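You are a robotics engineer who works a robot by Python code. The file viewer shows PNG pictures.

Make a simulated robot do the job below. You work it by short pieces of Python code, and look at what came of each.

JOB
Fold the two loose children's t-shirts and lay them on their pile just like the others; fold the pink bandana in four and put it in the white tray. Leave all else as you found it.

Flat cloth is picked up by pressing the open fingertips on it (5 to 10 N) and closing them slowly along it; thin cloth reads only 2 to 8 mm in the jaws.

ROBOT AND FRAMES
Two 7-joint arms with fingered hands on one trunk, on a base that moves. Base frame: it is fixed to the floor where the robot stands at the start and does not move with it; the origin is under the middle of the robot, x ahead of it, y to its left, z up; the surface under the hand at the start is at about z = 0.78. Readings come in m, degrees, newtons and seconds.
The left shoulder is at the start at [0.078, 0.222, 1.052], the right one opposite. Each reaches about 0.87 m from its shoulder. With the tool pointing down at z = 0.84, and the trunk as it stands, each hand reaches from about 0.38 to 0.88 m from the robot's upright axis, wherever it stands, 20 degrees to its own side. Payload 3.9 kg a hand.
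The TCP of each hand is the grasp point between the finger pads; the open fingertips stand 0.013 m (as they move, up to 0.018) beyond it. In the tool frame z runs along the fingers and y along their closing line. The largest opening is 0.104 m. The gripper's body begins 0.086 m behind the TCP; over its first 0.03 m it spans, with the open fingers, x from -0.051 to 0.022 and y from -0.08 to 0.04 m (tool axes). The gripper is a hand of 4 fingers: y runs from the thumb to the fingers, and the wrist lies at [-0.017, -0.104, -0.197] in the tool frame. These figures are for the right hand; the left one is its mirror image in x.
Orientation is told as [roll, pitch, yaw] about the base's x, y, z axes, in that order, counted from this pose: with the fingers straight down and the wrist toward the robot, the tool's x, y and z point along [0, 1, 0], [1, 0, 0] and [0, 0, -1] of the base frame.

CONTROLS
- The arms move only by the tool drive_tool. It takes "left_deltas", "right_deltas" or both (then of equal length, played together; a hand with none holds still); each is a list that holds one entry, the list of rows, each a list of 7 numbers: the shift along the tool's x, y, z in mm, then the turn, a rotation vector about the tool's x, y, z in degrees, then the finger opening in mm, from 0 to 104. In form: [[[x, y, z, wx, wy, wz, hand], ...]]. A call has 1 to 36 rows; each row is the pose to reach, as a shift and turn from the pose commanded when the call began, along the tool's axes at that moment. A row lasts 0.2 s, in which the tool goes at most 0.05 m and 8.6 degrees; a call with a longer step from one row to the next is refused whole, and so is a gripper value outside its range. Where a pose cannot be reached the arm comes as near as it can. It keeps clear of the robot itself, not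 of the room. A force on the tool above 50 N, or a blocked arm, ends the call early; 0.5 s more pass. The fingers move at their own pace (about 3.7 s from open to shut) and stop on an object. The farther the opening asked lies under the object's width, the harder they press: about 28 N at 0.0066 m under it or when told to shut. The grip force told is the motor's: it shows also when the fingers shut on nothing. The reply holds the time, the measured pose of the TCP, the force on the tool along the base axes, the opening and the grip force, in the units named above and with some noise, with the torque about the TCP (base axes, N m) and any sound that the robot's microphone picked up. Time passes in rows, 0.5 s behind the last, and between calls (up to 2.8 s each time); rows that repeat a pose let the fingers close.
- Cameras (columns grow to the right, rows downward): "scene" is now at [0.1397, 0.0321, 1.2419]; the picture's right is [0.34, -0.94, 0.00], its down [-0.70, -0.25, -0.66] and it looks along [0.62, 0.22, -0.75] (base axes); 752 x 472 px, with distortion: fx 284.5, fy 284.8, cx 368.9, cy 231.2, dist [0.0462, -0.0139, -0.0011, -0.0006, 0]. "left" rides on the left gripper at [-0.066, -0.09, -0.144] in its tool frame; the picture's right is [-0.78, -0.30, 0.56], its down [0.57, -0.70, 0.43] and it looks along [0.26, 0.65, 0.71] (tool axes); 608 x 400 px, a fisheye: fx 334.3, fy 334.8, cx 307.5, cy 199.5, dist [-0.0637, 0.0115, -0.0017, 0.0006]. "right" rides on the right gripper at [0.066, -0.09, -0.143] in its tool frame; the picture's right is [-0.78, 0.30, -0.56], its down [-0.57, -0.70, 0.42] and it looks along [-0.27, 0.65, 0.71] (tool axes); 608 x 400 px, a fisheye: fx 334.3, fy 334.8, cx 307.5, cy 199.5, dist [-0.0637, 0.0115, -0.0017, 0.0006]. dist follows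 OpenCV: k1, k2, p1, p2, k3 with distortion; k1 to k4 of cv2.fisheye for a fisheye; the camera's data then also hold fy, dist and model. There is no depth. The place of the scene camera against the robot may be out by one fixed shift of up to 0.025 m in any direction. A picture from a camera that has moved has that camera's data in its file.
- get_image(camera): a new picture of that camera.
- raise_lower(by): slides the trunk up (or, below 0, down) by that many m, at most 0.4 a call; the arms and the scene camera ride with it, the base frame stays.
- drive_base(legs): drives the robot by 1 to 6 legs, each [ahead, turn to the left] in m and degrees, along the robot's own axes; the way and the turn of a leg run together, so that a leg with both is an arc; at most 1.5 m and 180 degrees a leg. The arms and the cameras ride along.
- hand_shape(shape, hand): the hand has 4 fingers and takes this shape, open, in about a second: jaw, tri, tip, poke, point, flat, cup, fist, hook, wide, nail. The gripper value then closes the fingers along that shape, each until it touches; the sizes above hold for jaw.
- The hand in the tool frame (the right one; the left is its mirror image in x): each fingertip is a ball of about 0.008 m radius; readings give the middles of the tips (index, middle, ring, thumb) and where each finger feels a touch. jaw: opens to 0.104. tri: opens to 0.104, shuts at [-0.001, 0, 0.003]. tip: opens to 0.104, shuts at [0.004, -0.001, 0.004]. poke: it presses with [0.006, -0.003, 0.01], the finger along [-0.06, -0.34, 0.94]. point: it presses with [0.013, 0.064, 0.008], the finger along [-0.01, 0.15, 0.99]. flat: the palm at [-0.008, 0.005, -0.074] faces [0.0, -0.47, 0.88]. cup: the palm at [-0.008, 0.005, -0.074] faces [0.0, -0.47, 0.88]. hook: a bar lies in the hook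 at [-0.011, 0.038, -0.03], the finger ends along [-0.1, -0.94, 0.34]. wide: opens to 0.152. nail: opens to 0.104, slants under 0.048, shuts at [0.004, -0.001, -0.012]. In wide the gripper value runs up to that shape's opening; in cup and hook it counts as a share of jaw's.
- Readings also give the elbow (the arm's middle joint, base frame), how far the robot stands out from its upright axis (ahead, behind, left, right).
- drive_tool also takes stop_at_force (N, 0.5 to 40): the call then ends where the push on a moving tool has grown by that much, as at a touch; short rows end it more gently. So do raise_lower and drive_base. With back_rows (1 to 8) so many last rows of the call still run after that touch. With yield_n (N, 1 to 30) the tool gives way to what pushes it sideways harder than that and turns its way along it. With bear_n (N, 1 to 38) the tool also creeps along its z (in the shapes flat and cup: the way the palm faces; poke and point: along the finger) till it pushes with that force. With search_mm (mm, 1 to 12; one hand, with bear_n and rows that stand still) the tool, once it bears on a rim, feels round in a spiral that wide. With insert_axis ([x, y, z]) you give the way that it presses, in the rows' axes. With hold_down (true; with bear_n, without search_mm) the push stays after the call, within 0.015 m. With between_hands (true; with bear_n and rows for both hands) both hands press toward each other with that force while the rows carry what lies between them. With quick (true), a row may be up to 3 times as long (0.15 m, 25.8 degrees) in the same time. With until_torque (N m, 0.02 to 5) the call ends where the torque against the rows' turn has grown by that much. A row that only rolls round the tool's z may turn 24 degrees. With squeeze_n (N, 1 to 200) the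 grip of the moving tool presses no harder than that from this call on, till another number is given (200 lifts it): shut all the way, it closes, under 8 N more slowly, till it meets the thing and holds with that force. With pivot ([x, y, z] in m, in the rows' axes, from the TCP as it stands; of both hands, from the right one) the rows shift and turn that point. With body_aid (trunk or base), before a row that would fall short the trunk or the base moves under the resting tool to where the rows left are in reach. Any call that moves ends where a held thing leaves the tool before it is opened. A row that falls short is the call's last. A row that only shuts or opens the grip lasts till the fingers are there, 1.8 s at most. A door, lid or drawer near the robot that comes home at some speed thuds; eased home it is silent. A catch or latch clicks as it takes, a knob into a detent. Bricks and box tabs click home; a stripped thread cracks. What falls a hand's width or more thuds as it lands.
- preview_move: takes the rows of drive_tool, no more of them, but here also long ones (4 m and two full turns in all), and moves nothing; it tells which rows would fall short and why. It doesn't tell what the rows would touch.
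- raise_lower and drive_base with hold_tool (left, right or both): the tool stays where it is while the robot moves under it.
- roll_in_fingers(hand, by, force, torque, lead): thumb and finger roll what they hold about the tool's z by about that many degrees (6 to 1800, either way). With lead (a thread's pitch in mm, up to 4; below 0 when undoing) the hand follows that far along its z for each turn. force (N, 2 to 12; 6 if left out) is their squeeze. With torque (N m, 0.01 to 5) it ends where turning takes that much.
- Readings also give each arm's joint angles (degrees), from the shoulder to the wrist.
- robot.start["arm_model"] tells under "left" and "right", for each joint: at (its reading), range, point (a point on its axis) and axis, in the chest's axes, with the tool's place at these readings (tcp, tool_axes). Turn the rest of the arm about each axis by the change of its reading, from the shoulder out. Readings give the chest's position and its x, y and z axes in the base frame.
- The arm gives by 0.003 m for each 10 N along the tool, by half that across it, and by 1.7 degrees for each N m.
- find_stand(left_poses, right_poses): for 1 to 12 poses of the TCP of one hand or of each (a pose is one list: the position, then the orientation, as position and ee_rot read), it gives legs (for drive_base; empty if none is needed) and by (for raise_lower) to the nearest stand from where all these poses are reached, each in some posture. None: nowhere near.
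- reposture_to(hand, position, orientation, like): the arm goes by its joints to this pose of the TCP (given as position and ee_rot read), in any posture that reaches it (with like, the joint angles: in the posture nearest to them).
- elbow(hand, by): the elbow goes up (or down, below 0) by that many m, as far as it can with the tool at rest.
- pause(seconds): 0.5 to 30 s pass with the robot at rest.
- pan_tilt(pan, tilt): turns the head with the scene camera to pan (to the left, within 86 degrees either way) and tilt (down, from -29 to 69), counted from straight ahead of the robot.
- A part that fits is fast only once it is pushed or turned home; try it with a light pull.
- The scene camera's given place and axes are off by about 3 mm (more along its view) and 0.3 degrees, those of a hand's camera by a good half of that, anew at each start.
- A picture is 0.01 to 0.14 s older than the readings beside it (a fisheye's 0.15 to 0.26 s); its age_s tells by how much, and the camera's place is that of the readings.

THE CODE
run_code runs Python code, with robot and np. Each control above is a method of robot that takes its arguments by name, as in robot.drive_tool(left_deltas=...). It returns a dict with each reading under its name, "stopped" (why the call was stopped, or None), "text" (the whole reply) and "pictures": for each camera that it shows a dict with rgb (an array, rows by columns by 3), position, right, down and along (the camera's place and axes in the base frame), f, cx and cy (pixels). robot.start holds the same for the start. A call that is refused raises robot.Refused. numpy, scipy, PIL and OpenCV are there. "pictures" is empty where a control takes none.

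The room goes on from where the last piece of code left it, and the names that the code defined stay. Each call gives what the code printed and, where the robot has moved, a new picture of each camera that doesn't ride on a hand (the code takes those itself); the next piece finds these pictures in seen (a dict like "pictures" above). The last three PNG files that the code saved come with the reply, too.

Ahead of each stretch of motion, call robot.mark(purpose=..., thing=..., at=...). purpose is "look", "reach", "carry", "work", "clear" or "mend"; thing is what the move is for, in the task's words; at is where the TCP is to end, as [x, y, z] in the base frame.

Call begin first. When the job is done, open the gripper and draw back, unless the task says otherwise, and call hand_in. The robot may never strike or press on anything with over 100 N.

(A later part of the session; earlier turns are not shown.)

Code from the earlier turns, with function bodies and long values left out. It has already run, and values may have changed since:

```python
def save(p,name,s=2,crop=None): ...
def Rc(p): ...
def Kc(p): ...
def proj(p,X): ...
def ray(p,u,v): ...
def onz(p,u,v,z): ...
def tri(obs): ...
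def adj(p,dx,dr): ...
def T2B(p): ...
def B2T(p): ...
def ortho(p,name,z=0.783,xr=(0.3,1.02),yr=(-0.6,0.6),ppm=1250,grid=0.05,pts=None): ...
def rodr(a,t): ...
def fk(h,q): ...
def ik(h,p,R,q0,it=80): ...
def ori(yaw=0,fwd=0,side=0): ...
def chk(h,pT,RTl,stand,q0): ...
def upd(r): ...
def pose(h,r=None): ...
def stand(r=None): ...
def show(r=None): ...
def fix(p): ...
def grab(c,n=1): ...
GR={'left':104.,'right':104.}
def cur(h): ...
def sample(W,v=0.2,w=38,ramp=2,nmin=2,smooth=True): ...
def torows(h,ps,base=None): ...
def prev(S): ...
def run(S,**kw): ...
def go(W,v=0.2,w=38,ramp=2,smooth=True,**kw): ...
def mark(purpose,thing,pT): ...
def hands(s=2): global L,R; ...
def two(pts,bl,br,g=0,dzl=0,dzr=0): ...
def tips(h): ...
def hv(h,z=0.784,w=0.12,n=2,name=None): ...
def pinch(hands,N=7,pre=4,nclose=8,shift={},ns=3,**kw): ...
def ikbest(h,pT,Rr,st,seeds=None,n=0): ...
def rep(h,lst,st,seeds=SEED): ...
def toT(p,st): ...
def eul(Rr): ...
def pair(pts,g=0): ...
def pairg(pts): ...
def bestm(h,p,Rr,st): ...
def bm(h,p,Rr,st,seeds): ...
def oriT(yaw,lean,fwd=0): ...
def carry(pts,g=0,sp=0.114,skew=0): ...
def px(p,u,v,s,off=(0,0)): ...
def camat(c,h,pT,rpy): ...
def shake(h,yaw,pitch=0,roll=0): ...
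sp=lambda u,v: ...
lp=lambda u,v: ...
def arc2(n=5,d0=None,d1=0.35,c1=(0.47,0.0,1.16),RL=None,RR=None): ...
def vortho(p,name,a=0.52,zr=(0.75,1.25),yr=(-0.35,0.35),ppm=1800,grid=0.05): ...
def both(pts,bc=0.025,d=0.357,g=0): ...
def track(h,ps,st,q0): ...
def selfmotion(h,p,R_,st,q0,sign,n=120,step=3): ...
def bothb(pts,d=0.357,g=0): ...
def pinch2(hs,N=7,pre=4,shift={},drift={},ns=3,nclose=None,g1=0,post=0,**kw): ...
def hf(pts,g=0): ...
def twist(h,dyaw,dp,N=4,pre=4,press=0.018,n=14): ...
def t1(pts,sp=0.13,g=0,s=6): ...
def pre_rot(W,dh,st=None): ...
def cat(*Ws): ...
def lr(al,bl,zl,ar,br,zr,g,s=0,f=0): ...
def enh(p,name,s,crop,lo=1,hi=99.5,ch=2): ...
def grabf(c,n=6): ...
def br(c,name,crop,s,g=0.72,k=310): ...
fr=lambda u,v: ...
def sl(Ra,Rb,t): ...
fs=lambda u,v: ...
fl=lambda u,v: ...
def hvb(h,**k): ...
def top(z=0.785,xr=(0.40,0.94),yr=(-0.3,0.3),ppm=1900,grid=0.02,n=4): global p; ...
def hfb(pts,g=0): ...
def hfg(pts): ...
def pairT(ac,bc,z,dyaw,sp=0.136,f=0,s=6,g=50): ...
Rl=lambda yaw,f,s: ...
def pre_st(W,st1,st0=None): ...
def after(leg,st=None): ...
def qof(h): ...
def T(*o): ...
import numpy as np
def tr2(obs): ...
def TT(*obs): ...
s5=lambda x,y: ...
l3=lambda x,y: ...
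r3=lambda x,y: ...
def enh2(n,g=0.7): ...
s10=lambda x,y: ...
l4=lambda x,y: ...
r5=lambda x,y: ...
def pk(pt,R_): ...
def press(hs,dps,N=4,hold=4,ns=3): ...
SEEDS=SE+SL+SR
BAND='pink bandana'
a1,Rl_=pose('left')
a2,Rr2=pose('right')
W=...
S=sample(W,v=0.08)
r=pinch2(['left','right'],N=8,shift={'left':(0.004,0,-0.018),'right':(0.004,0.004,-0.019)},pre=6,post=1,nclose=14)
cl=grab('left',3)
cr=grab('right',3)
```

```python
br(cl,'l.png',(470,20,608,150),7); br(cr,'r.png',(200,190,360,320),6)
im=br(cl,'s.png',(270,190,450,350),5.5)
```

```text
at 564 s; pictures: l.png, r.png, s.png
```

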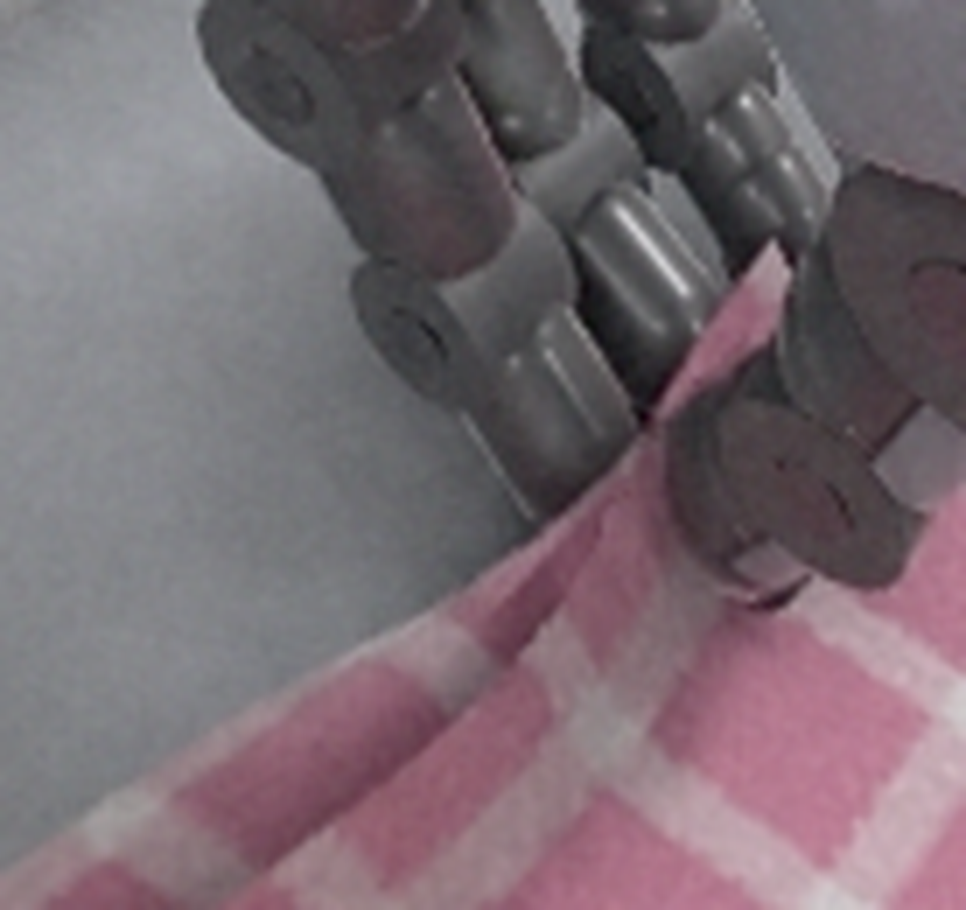

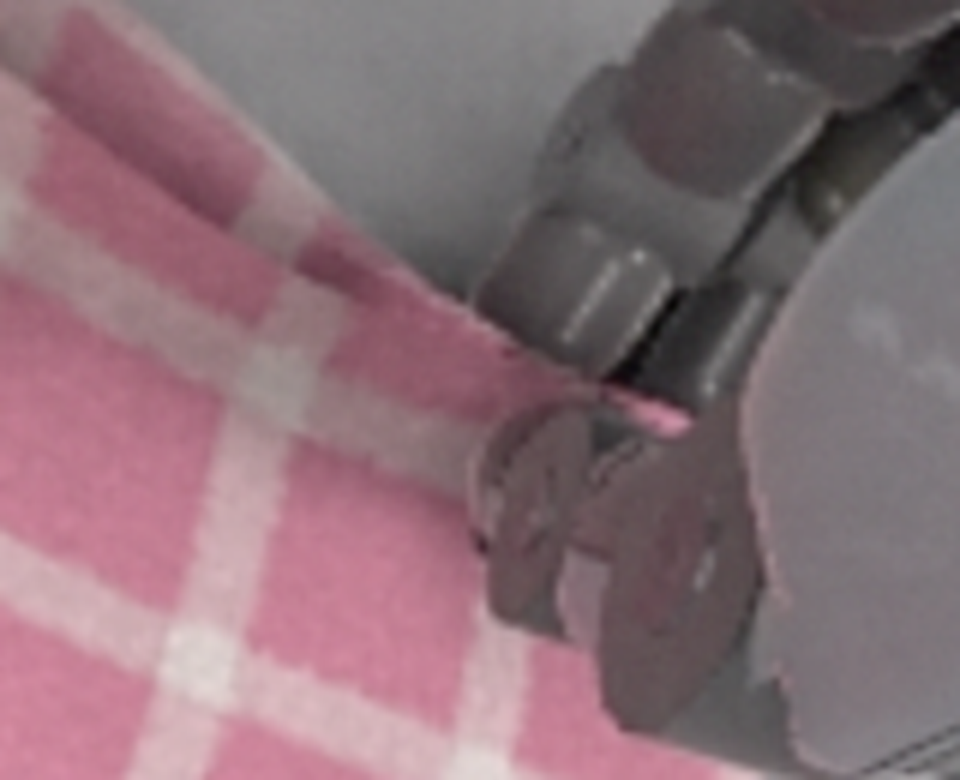

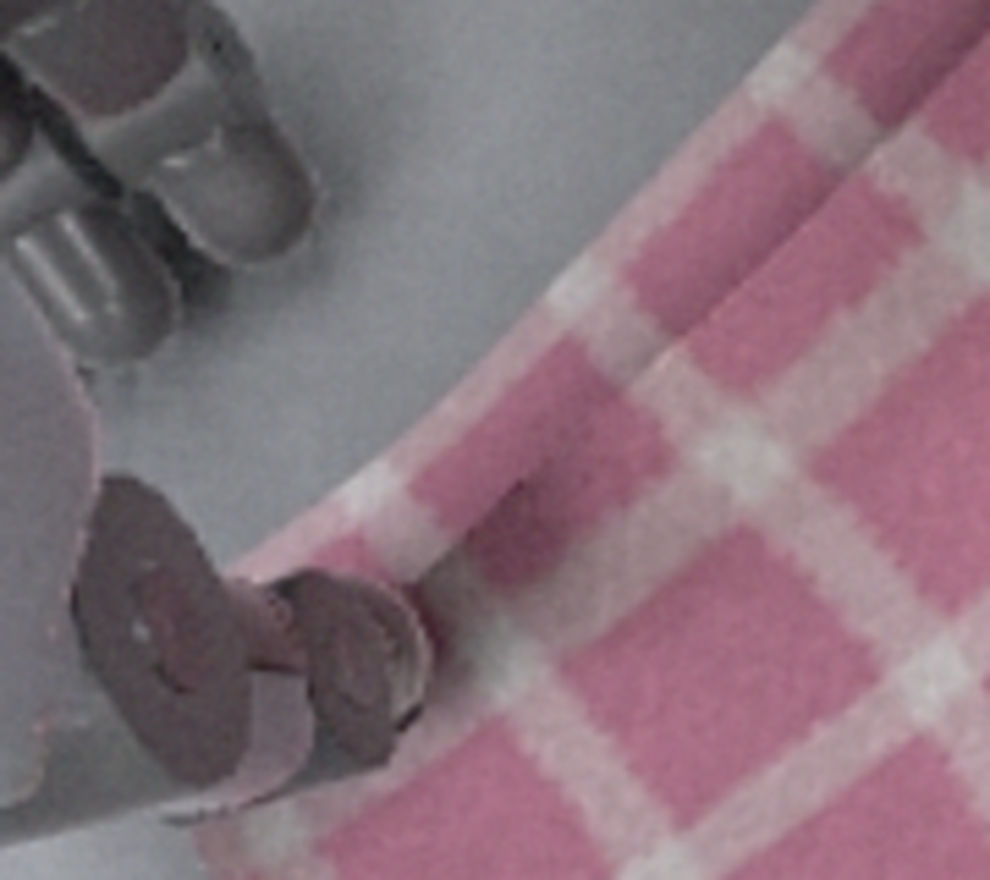

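```python
mark('mend',BAND,(0.836,0.019,0.792))
GR['left']=31.4; GR['right']=0.
a2,Rr2=pose('right')
W={'left':[((0.853,0.019,0.803),ori(0,0.5,0),35),((0.838,0.019,0.804),ori(0,0.5,0),35),((0.836,0.019,0.799),ori(0,0.5,0),35)],
   'right':[(a2+[0,0,-0.001],Rr2,0)]*3}
S=sample(W,v=0.04); r=run(S); show()
hv('left',z=0.781,w=0.07); enh2('lo.png'); br(grab('right',2),'r.png',(200,190,360,320),6)
```

```text
t 565.8 stopped None stand [ 0.162 -0.022 -7.2    1.087]
  left [0.834  0.0192 0.7954] rpy [ 0.2 -0.5  0.1] F [ 0.5  0.5 -0.6] w 0.0336 gf 0.0 q [ 52.  46. -60.  98.  32. -73.  72.]
  right [ 0.8534 -0.1691  0.795 ] rpy [-0.  -0.7 -0.1] F [-1.  -0.2  4.5] w 0.0077 gf 28.1 q [ 77.  42. -89.  84.  50. -50.  70.]
   right_touch [[0.0124, 0.0098, 0.0125], None, None, None]
   left joints allow a turn about the tool's z of [120.0, -40.0]
   right joints allow a turn about the tool's z of [30.0, -80.0]
at 566 s; pictures: scene, lo.png, r.png
```

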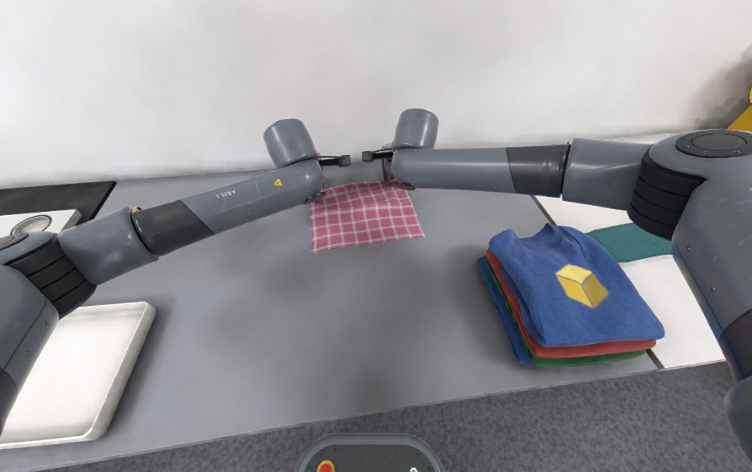

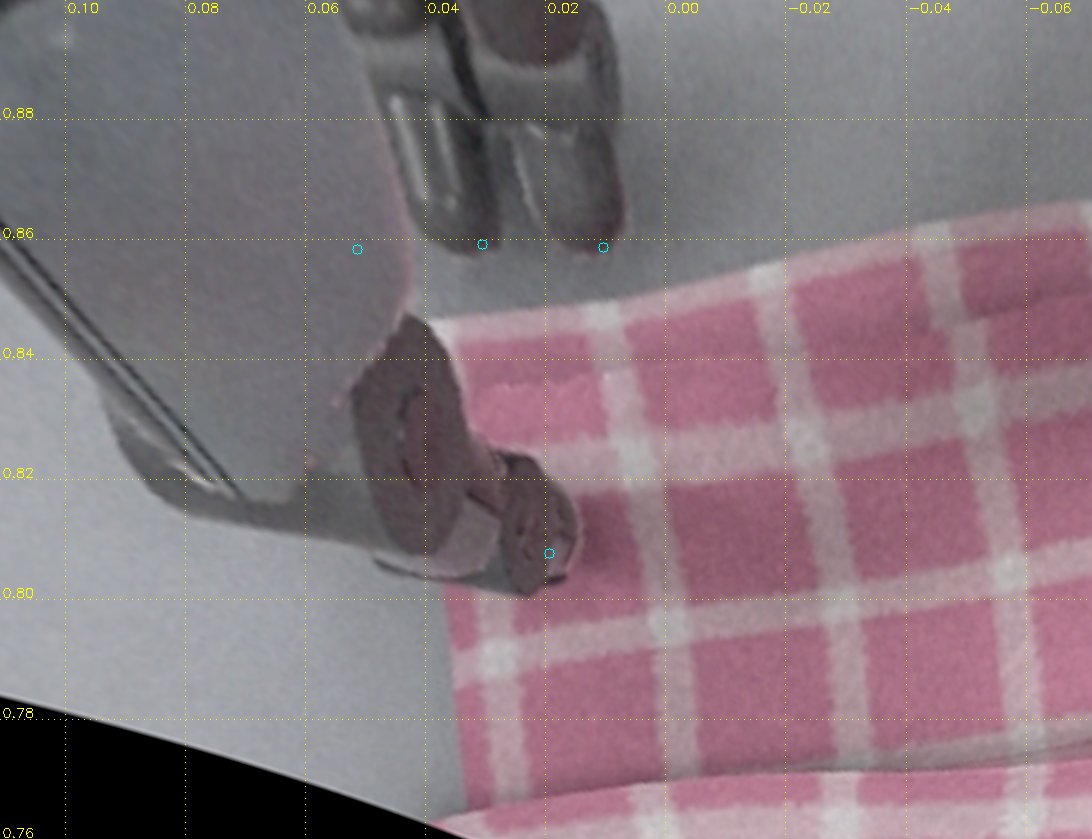

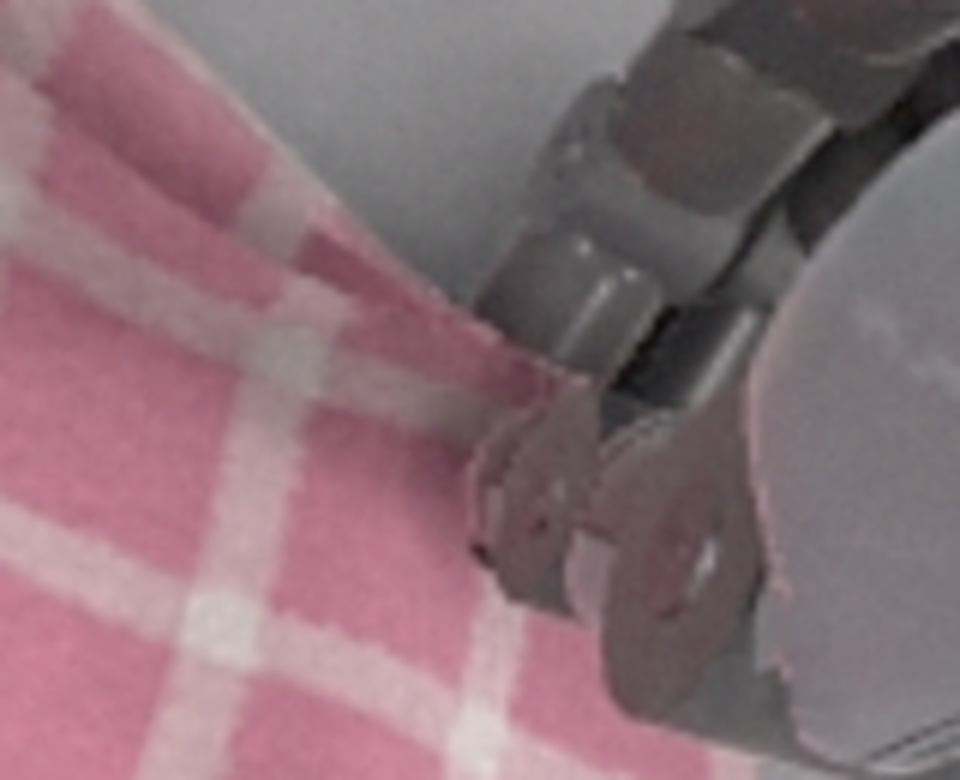

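```python
GR['left']=34.
r=pinch2(['left'],N=8,shift={'left':(0.001,0,-0.004)},drift={'left':(0.010,0,0)},pre=4,post=2,ns=2,nclose=6)
show(); print(np.round(tips('left'),4))
cl=grab('left',3); br(cl,'l.png',(270,170,450,330),5.5); br(grab('right',2),'r.png',(0,20,200,200),5)
```

```text
t 568.7 stopped None stand [ 0.16  -0.022 -7.2    1.087]
  left [0.8451 0.0188 0.7891] rpy [-0.1 -1.  -0. ] F [-1.8  0.5  9.5] w 0.0067 gf 27.7 q [ 52.  45. -61.  94.  32. -71.  71.]
  right [ 0.8525 -0.169   0.7952] rpy [-0.  -0.8 -0.1] F [0.5 0.2 3.2] w 0.007 gf 28.1 q [ 77.  42. -89.  84.  50. -50.  70.]
   left_mean force [-1.95, -0.22, 9.06]
   left_touch [[-0.0121, 0.0104, 0.0122], None, None, None]
   right_mean force [0.43, 0.29, 3.14]
   right_touch [[0.0124, 0.011, 0.0124], None, None, None]
   left joints allow a turn about the tool's z of [110.0, -40.0]
[[0.8546 0.0117 0.7857]
 [0.8547 0.0299 0.7859]
 [0.8523 0.0489 0.7877]
 [0.8456 0.0188 0.7912]]
at 569 s; pictures: scene, l.png, r.png
```

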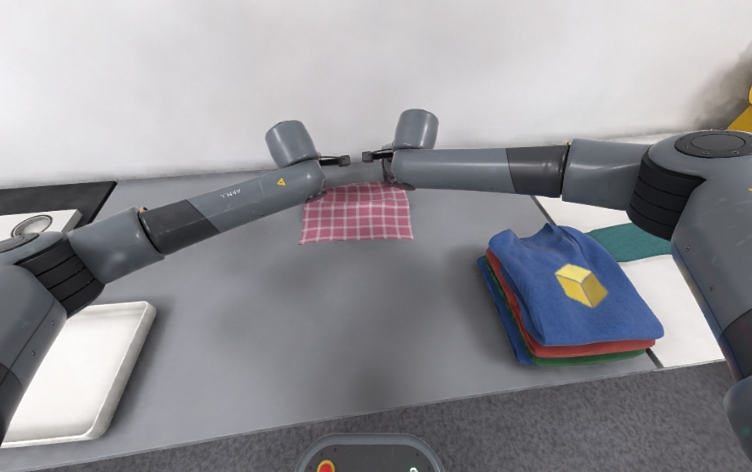

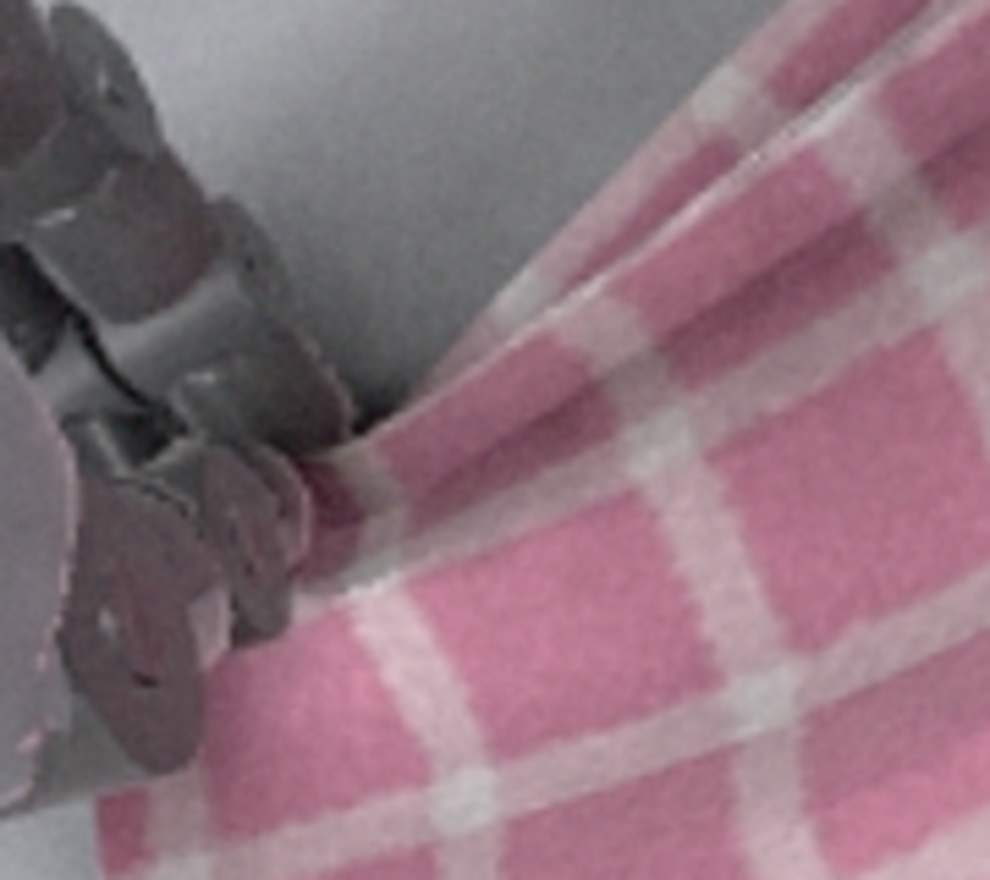

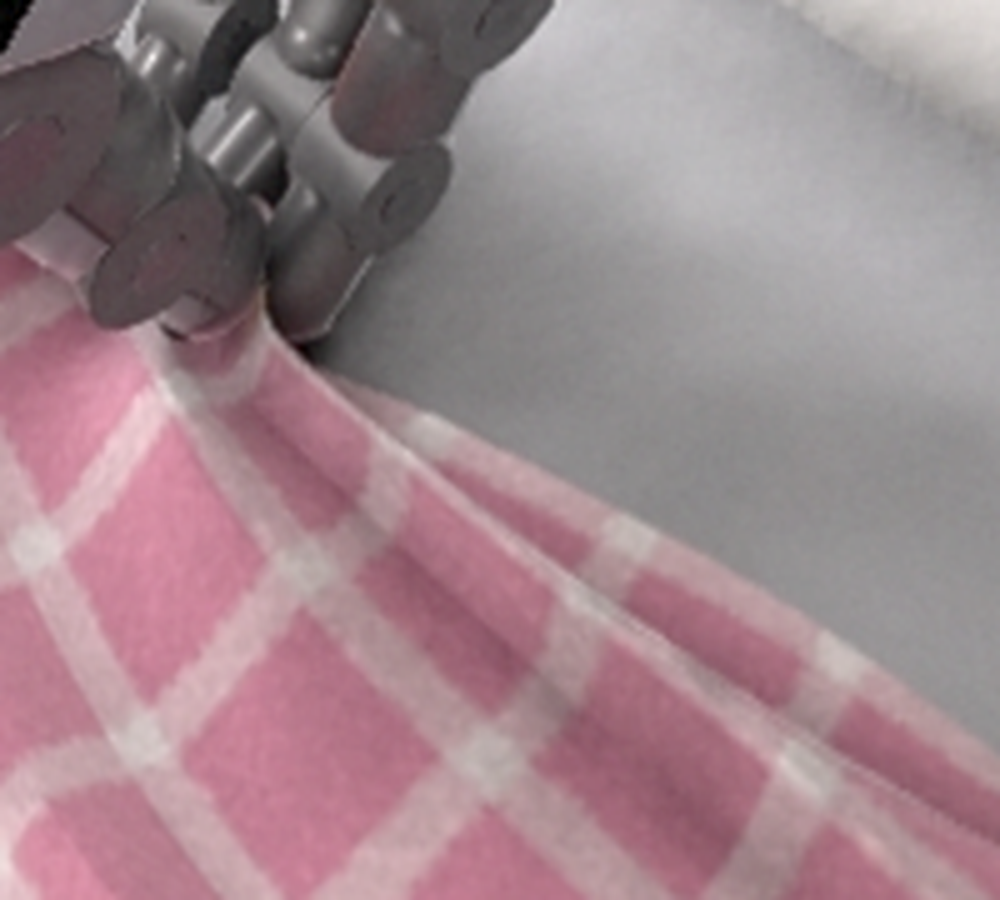

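```python
top(z=0.781,xr=(0.58,0.94),yr=(-0.28,0.12),ppm=2400)
cl=grab('left',3); cr=grab('right',3)
ortho(cl,'lo.png',z=0.781,xr=(0.70,0.92),yr=(-0.22,0.08),ppm=3400,grid=0.02,pts=tips('left')); enh2('lo.png')
```

```text
at 569 s; pictures: o.png, lo.png
```

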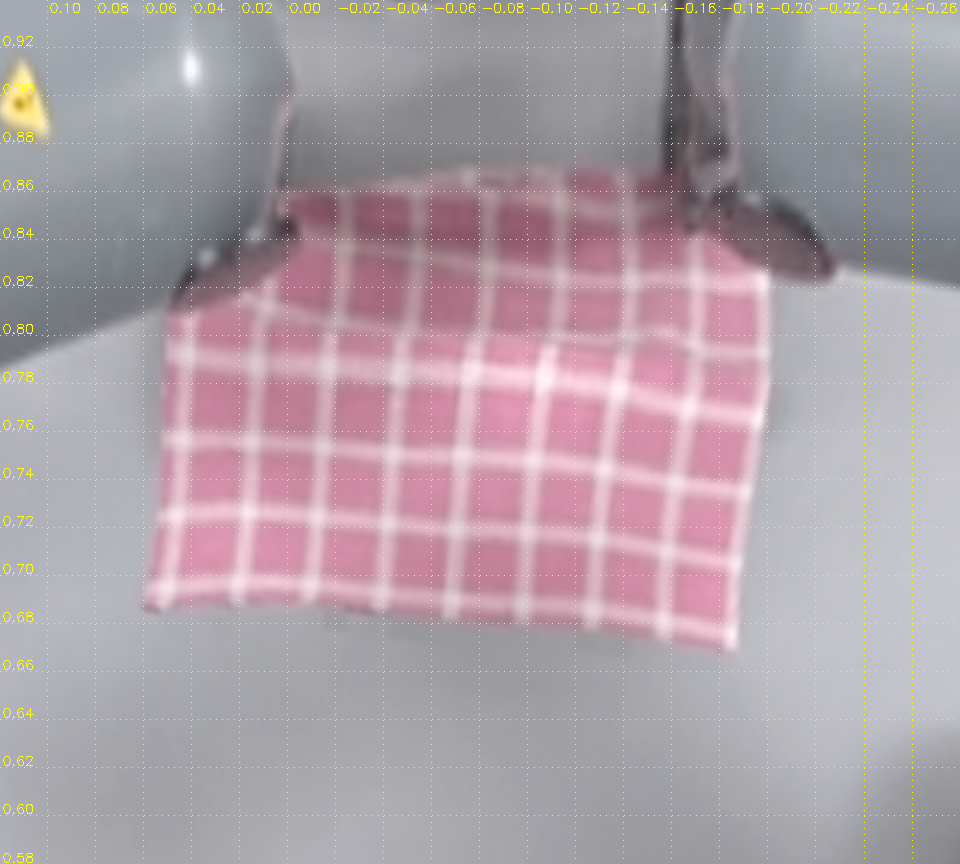

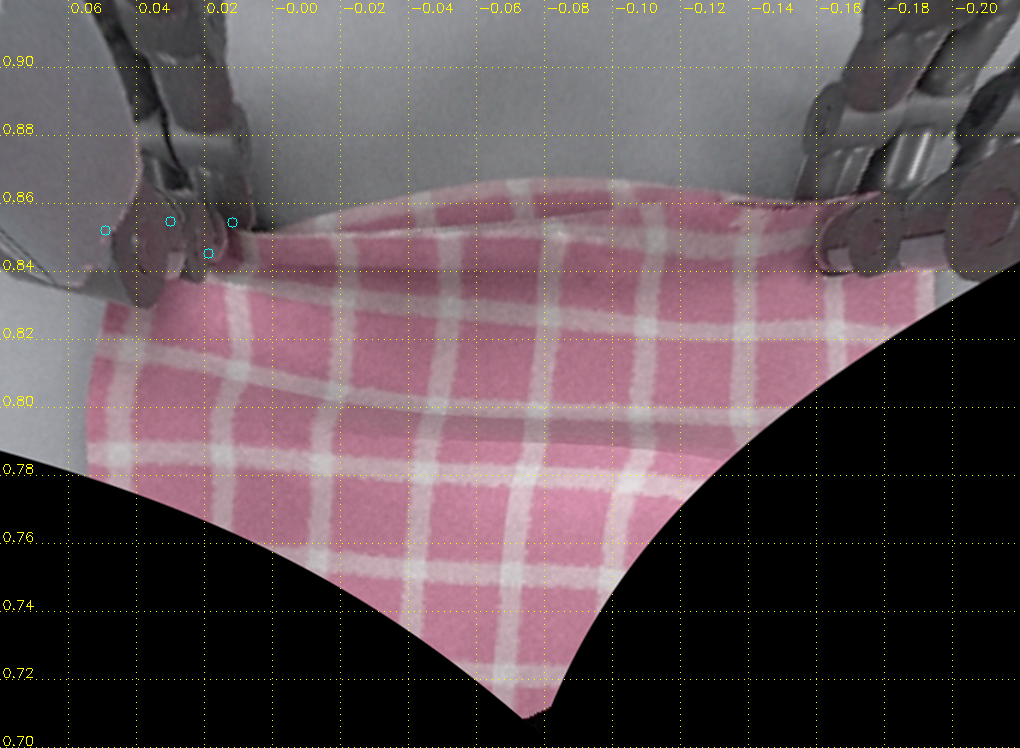

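```python
def two_(pts,g=0,yaw=0):
    return {'left':[((al,bl,z-0.003),ori(yaw,f,0),g) for al,bl,ar,br_,z,f in pts],'right':[((ar,br_,z+0.003),ori(yaw,f,0),g) for al,bl,ar,br_,z,f in pts]}
W=two_([(0.846,0.020,0.846,-0.169,0.822,3),(0.828,0.022,0.818,-0.170,0.846,12),(0.79,0.024,0.77,-0.169,0.846,22),(0.762,0.026,0.736,-0.168,0.818,28)])
S=sample(W,v=0.06); r=prev(S)
if 'every row' in r['text']:
    mark('work',BAND,(0.749,-0.071,0.818))
    r=run(S); show(); hands(1.5)
    top(z=0.783,xr=(0.58,0.94),yr=(-0.28,0.12),ppm=2400)
```

```text
15 rows; every row is in reach
left fingertips at the last pose, as now bent (base frame): [[0.73, 0.254, 0.811], [0.724, 0.272, 0.811], [0.715, 0.289, 0.811], [0.718, 0.258, 0.811]]
right fingertips at the last pose, as now bent (base frame): [[0.761, 0.076, 0.821], [0.768, 0.058, 0.821], [0.768, 0.039, 0.822], [0.749, 0.065, 0.815]]
t 572.2 stopped None stand [ 0.163 -0.022 -7.2    1.088]
  left [0.7624 0.026  0.8092] rpy [ -0.1 -27.4  -0.1] F [ 0.  -1.3 -1. ] w 0.0026 gf 28.0 q [ 36.  54. -66. 118. -12. -74.  93.]
  right [ 0.7366 -0.1675  0.8186] rpy [ -0.3 -27.6   0.1] F [0.5 1.2 0.1] w 0.0038 gf 27.9 q [ 61.  60. -90. 119.  -8. -63. 105.]
   left joints allow a turn about the tool's z of [100.0, -40.0]
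   right joints allow a turn about the tool's z of [60.0, -280.0]
at 572 s; pictures: scene, l.png, r.png, o.png
```

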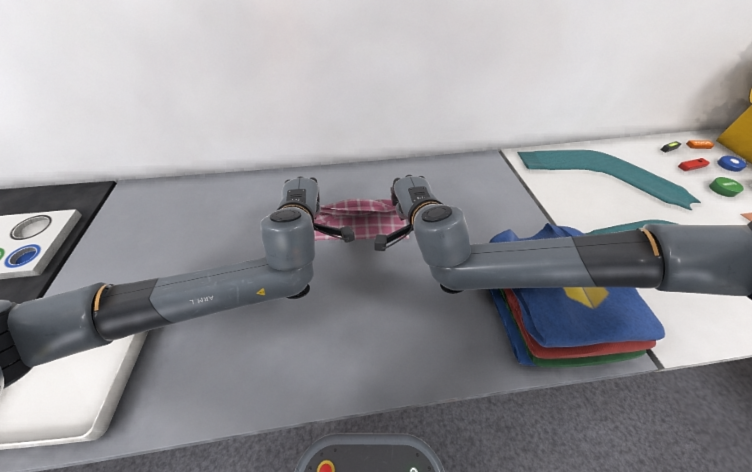

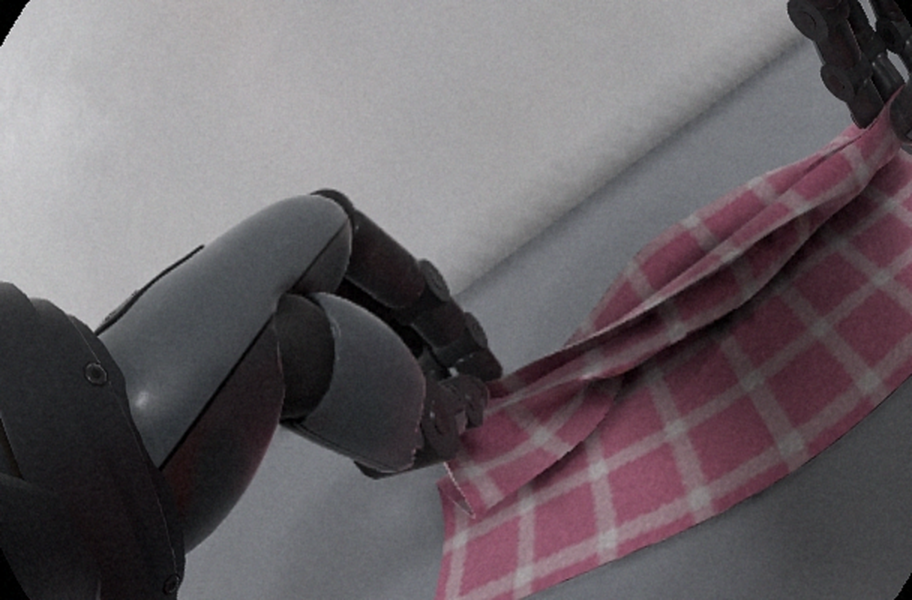

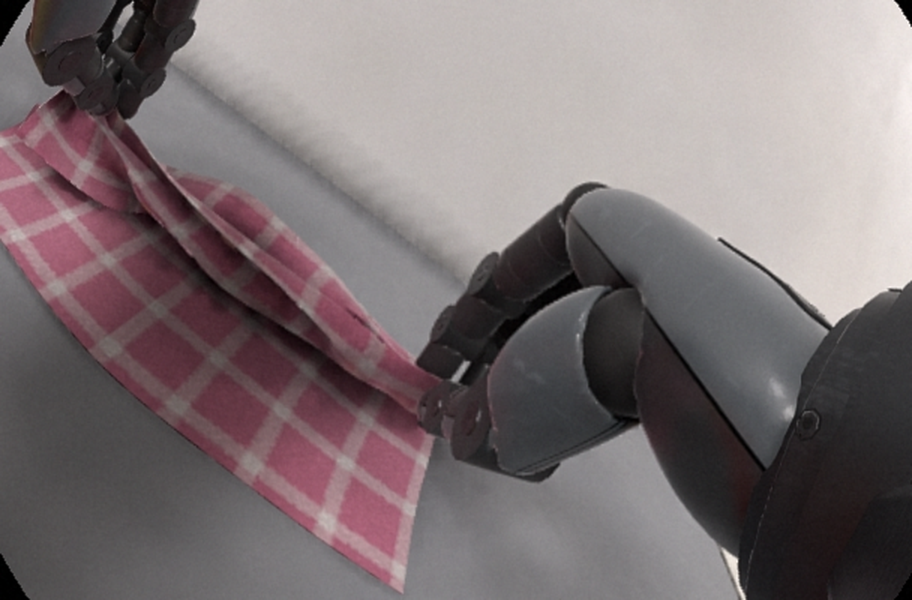

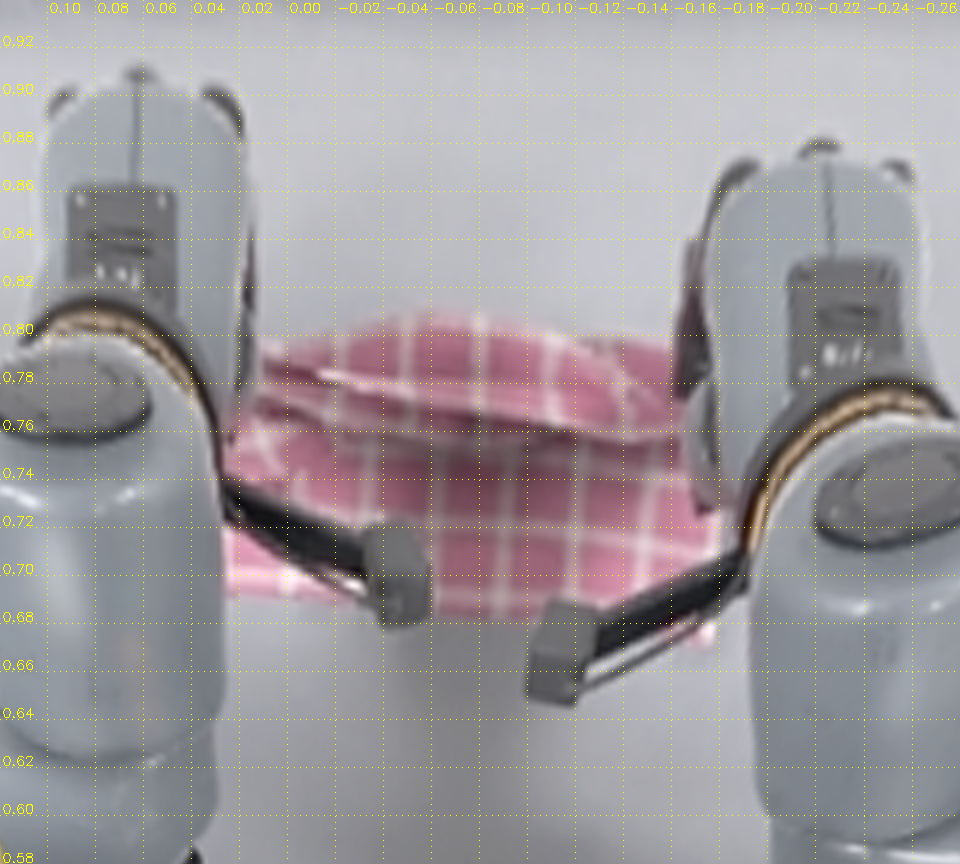

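```python
for dz in (0,0.08):
  st=list(stand()); st[3]+=dz; print(dz); bc=-0.072
  for nm,(a_,z_,f_) in {'hang':(0.63,0.98,-10),'laid':(0.79,0.795,0),'near pinch':(0.628,0.795,0),'mid':(0.74,0.88,-12),'far end':(0.835,0.805,-25),'stroke':(0.88,0.80,-8)}.items():
    print('  ',nm,bm('left',np.array((a_,bc+0.097,z_)),ori(0,f_,0),st,SEEDS),bm('right',np.array((a_,bc-0.097,z_)),ori(0,f_,0),st,SEEDS))
  for nm,(b_,z_,s_) in {'p2':(-0.175,0.795,0),'mid':(-0.07,0.88,-12),'end':(0.03,0.805,-25),'stroke':(0.08,0.80,-8)}.items():
    print('  ',nm,bm('left',np.array((0.835,b_,z_)),ori(-90,0,s_),st,SEEDS),bm('right',np.array((0.755,b_,z_)),ori(90,0,s_),st,SEEDS))
  print('  tray',bm('left',np.array((0.49,0.40,0.80)),ori(-90,0,0),st,SEEDS),bm('left',np.array((0.49,0.35,0.90)),ori(-90,0,0),st,SEEDS),bm('left',np.array((0.49,0.40,0.80)),ori(0,0,0),st,SEEDS))
```

```text
0
   hang (7, [-59, 140, 78, 133, 89, -70, 89]) (11, [59, 58, -41, 133, 67, -101, 70])
   laid (36, [47, 49, -58, 108, 29, -77, 74]) (44, [53, 43, -62, 100, 34, -69, 62])
   near pinch (13, [4, 17, -38, 131, -12, -98, 46]) (16, [9, 21, -36, 128, 1, -92, 37])
   mid (27, [60, 58, -58, 117, 57, -88, 76]) (35, [71, 54, -68, 109, 63, -77, 64])
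   far end (51, [88, 45, -95, 77, 90, -64, 59]) (51, [89, 30, -95, 60, 96, -64, 41])
   stroke (57, [80, 47, -90, 82, 64, -57, 71]) (55, [77, 32, -80, 67, 64, -58, 51])
   p2 (36, [80, 13, -65, 38, 106, -61, -53]) (50, [68, 47, -67, 79, 113, -65, -61])
   mid (52, [70, 41, -54, 69, 112, -63, -52]) (49, [90, 37, -79, 80, 112, -66, -41])
   end (47, [64, 49, -85, 49, -13, 63, 74]) (31, [93, 8, -87, 56, 106, -68, -35])
   stroke (47, [60, 52, -54, 68, 117, -67, -67]) (33, [87, 10, -81, 57, 109, -58, -40])
  tray (19, [33, 128, -90, 109, -17, 59, 42]) (14, [-46, 64, 56, 130, 122, -95, -68]) None
0.08
   hang (5, [42, 52, -42, 139, 47, -107, 81]) (11, [43, 48, -40, 133, 47, -102, 64])
   laid (45, [39, 42, -59, 99, 20, -70, 73]) (53, [45, 36, -62, 91, 25, -62, 61])
   near pinch (21, [0, 23, -42, 123, -13, -85, 54]) (23, [5, 26, -42, 121, -2, -78, 44])
   mid (31, [52, 54, -61, 113, 46, -82, 75]) (39, [58, 47, -64, 105, 50, -76, 62])
   far end (52, [79, 39, -95, 71, 84, -59, 59]) (46, [80, 23, -93, 51, 89, -60, 39])
   stroke (60, [67, 40, -83, 74, 53, -55, 69]) (50, [77, 27, -94, 58, 69, -45, 54])
   p2 None (53, [63, 41, -69, 71, 111, -61, -67])
   mid (55, [64, 35, -54, 63, 109, -60, -58]) (55, [84, 33, -83, 77, 109, -60, -43])
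   end (45, [51, 35, -39, 48, 119, -69, -86]) (24, [83, 1, -85, 45, 96, -66, -40])
   stroke (49, [55, 43, -51, 58, 112, -66, -75]) (25, [81, 2, -83, 46, 108, -54, -48])
  tray (31, [50, 116, -112, 103, -19, 52, 38]) (16, [-47, 62, 43, 128, 113, -87, -75]) (6, [-57, 33, 23, 138, 43, -49, 4])
at 572 s; pictures: none, as the robot has not moved
```

```python
W=two_([(0.757,0.025,0.742,-0.168,0.86,18),(0.725,0.024,0.722,-0.168,0.93,4),(0.70,0.024,0.70,-0.168,0.985,-6)])
S=sample(W,v=0.11); r=prev(S)
if 'every row' in r['text']:
    mark('mend',BAND,(0.70,-0.072,0.985))
    r=run(S); show()
    if not r['stopped']:
        mark('mend',BAND,(0.63,-0.063,0.985))
        r=upd(robot.drive_base(legs=[[-0.07,0]])); show()
    hands(1.5)
```

```text
10 rows; every row is in reach
left fingertips at the last pose, as now bent (base frame): [[0.671, 0.232, 0.976], [0.664, 0.25, 0.978], [0.654, 0.266, 0.98], [0.66, 0.238, 0.982]]
right fingertips at the last pose, as now bent (base frame): [[0.726, 0.064, 0.983], [0.733, 0.046, 0.983], [0.733, 0.026, 0.987], [0.713, 0.052, 0.987]]
t 574.8 stopped None stand [ 0.163 -0.022 -7.2    1.087]
  left [0.7    0.0239 0.9814] rpy [0.3 5.9 0. ] F [ 0.7 -0.2 -1.1] w 0.0022 gf 28.4 q [  59.   57.  -42.  128.   58. -104.   77.]
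  right [ 0.6996 -0.1685  0.9885] rpy [ 0.1  5.9 -0.1] F [-0.5  1.3  0. ] w 0.0032 gf 28.3 q [ 90.  67. -74. 123.  74. -76.  71.]
   left joints allow a turn about the tool's z of [230.0, -50.0]
   right joints allow a turn about the tool's z of [40.0, -160.0]
t 576.5 stopped None stand [ 0.094 -0.014 -7.6    1.087]
  left [0.6313 0.032  0.9807] rpy [0.3 5.9 0.1] F [ 0.5 -0.2 -0.9] w 0.0022 gf 28.2 q [  59.   57.  -42.  128.   58. -104.   77.]
  right [ 0.6313 -0.1601  0.9875] rpy [0.1 5.9 0. ] F [0.  1.  0.6] w 0.0032 gf 28.0 q [ 90.  67. -74. 123.  74. -76.  71.]
at 577 s; pictures: scene, l.png, r.png
```

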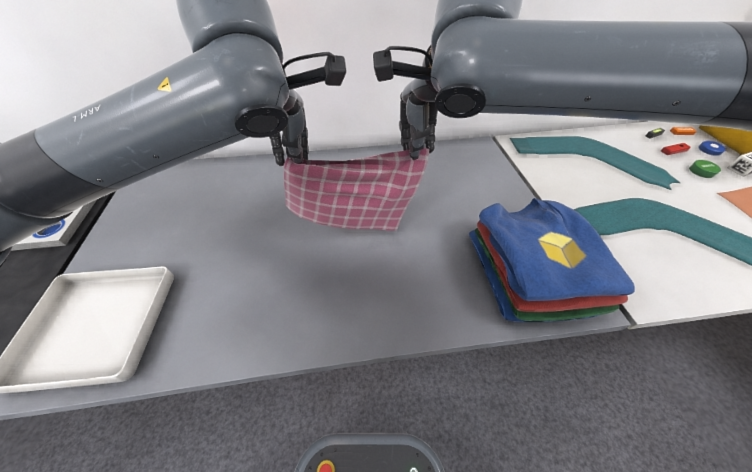

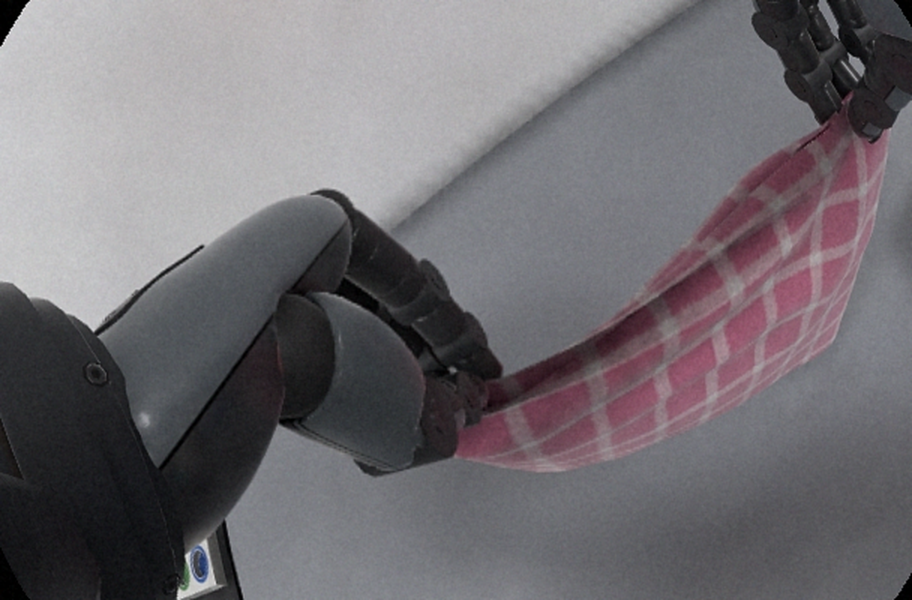

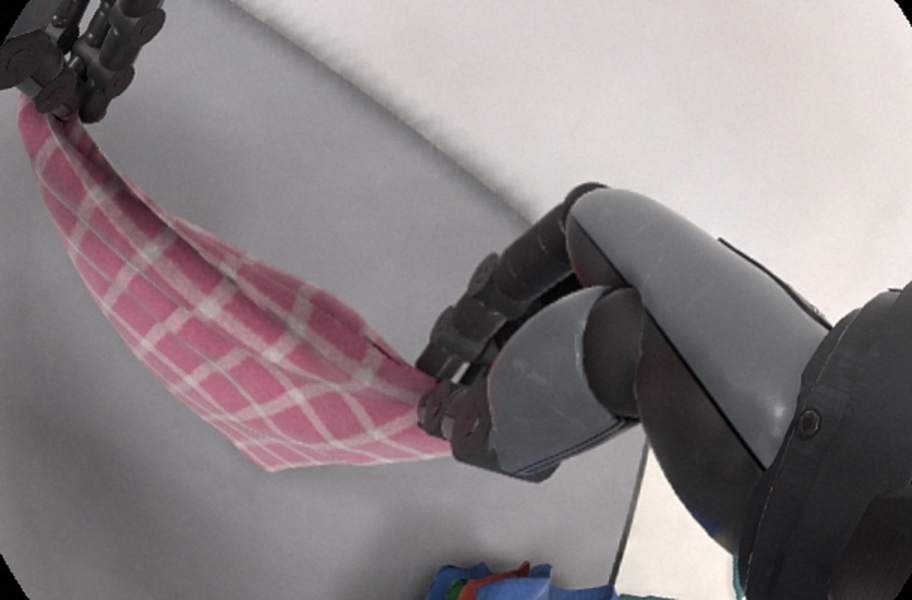

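```python
cs=grab('scene',3); cl=grab('left',2); cr=grab('right',2)
save(cs,'s.png',6,(270,130,450,250))
print('R',TT((cs,397,231),(cl,833/1.5,343/1.5),(cr,270/1.5,470/1.5)))
print('L',TT((cs,299,218),(cr,135/1.5,345/1.5)),TT((cs,299,218),(cl,570/1.5,470/1.5)))
```

```text
R (array([ 0.593, -0.135,  0.82 ]), [0.0029, 0.0032, 0.002])
L (array([0.606, 0.012, 0.863]), [0.0385, 0.0385]) (array([0.615, 0.048, 0.862]), [0.0034, 0.0034])
at 580 s; pictures: s.png
```

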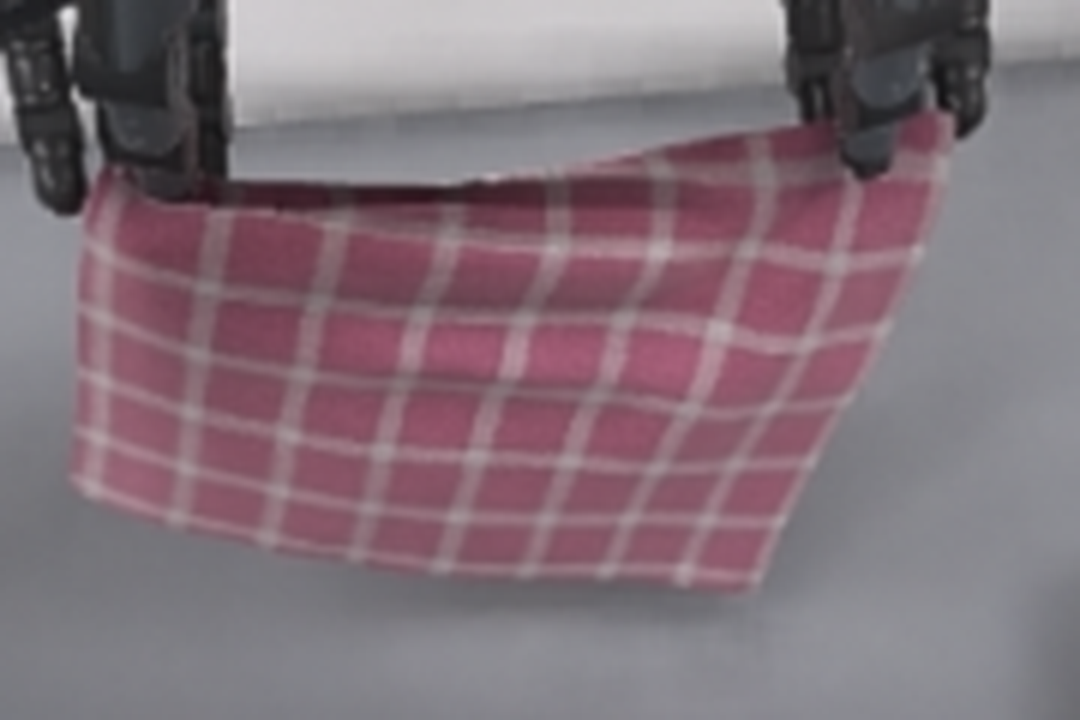

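```python
Lp=[(0.636,0.030,0.920,-8),(0.682,0.028,0.888,-6),(0.733,0.027,0.843,0),(0.757,0.026,0.815,3),(0.760,0.026,0.800,1)]
Rp_=[(0.640,-0.161,0.946,-8),(0.692,-0.162,0.910,-6),(0.751,-0.163,0.857,0),(0.778,-0.164,0.823,3),(0.781,-0.164,0.806,1)]
W={'left':[((a,b,z),ori(0,f,0),0) for a,b,z,f in Lp],'right':[((a,b,z),ori(0,f,0),0) for a,b,z,f in Rp_]}
S=sample(W,v=0.09); r=prev(S)
if 'every row' in r['text']:
    mark('mend',BAND,(0.77,-0.069,0.803))
    r=run(S); show(); hands(1.5)
    top(z=0.783,xr=(0.54,0.90),yr=(-0.28,0.12),ppm=2400)
```

```text
17 rows; every row is in reach
left fingertips at the last pose, as now bent (base frame): [[0.727, 0.252, 0.797], [0.721, 0.27, 0.797], [0.709, 0.287, 0.8], [0.717, 0.258, 0.803]]
right fingertips at the last pose, as now bent (base frame): [[0.801, 0.094, 0.803], [0.807, 0.075, 0.803], [0.808, 0.056, 0.807], [0.788, 0.081, 0.806]]
t 583.6 stopped None stand [ 0.093 -0.014 -7.6    1.087]
  left [0.7595 0.0263 0.8009] rpy [-0.3 -1.3 -0. ] F [ 0.5  0.4 -0.4] w 0.0019 gf 28.0 q [ 51.  47. -60. 100.  31. -73.  72.]
  right [ 0.7804 -0.1641  0.8068] rpy [ 0.2 -1.3  0. ] F [-0.1  0.3  0.2] w 0.0032 gf 28.2 q [ 76.  44. -86.  87.  49. -52.  70.]
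   left joints allow a turn about the tool's z of [130.0, -40.0]
   right joints allow a turn about the tool's z of [30.0, -80.0]
at 584 s; pictures: scene, l.png, r.png, o.png
```

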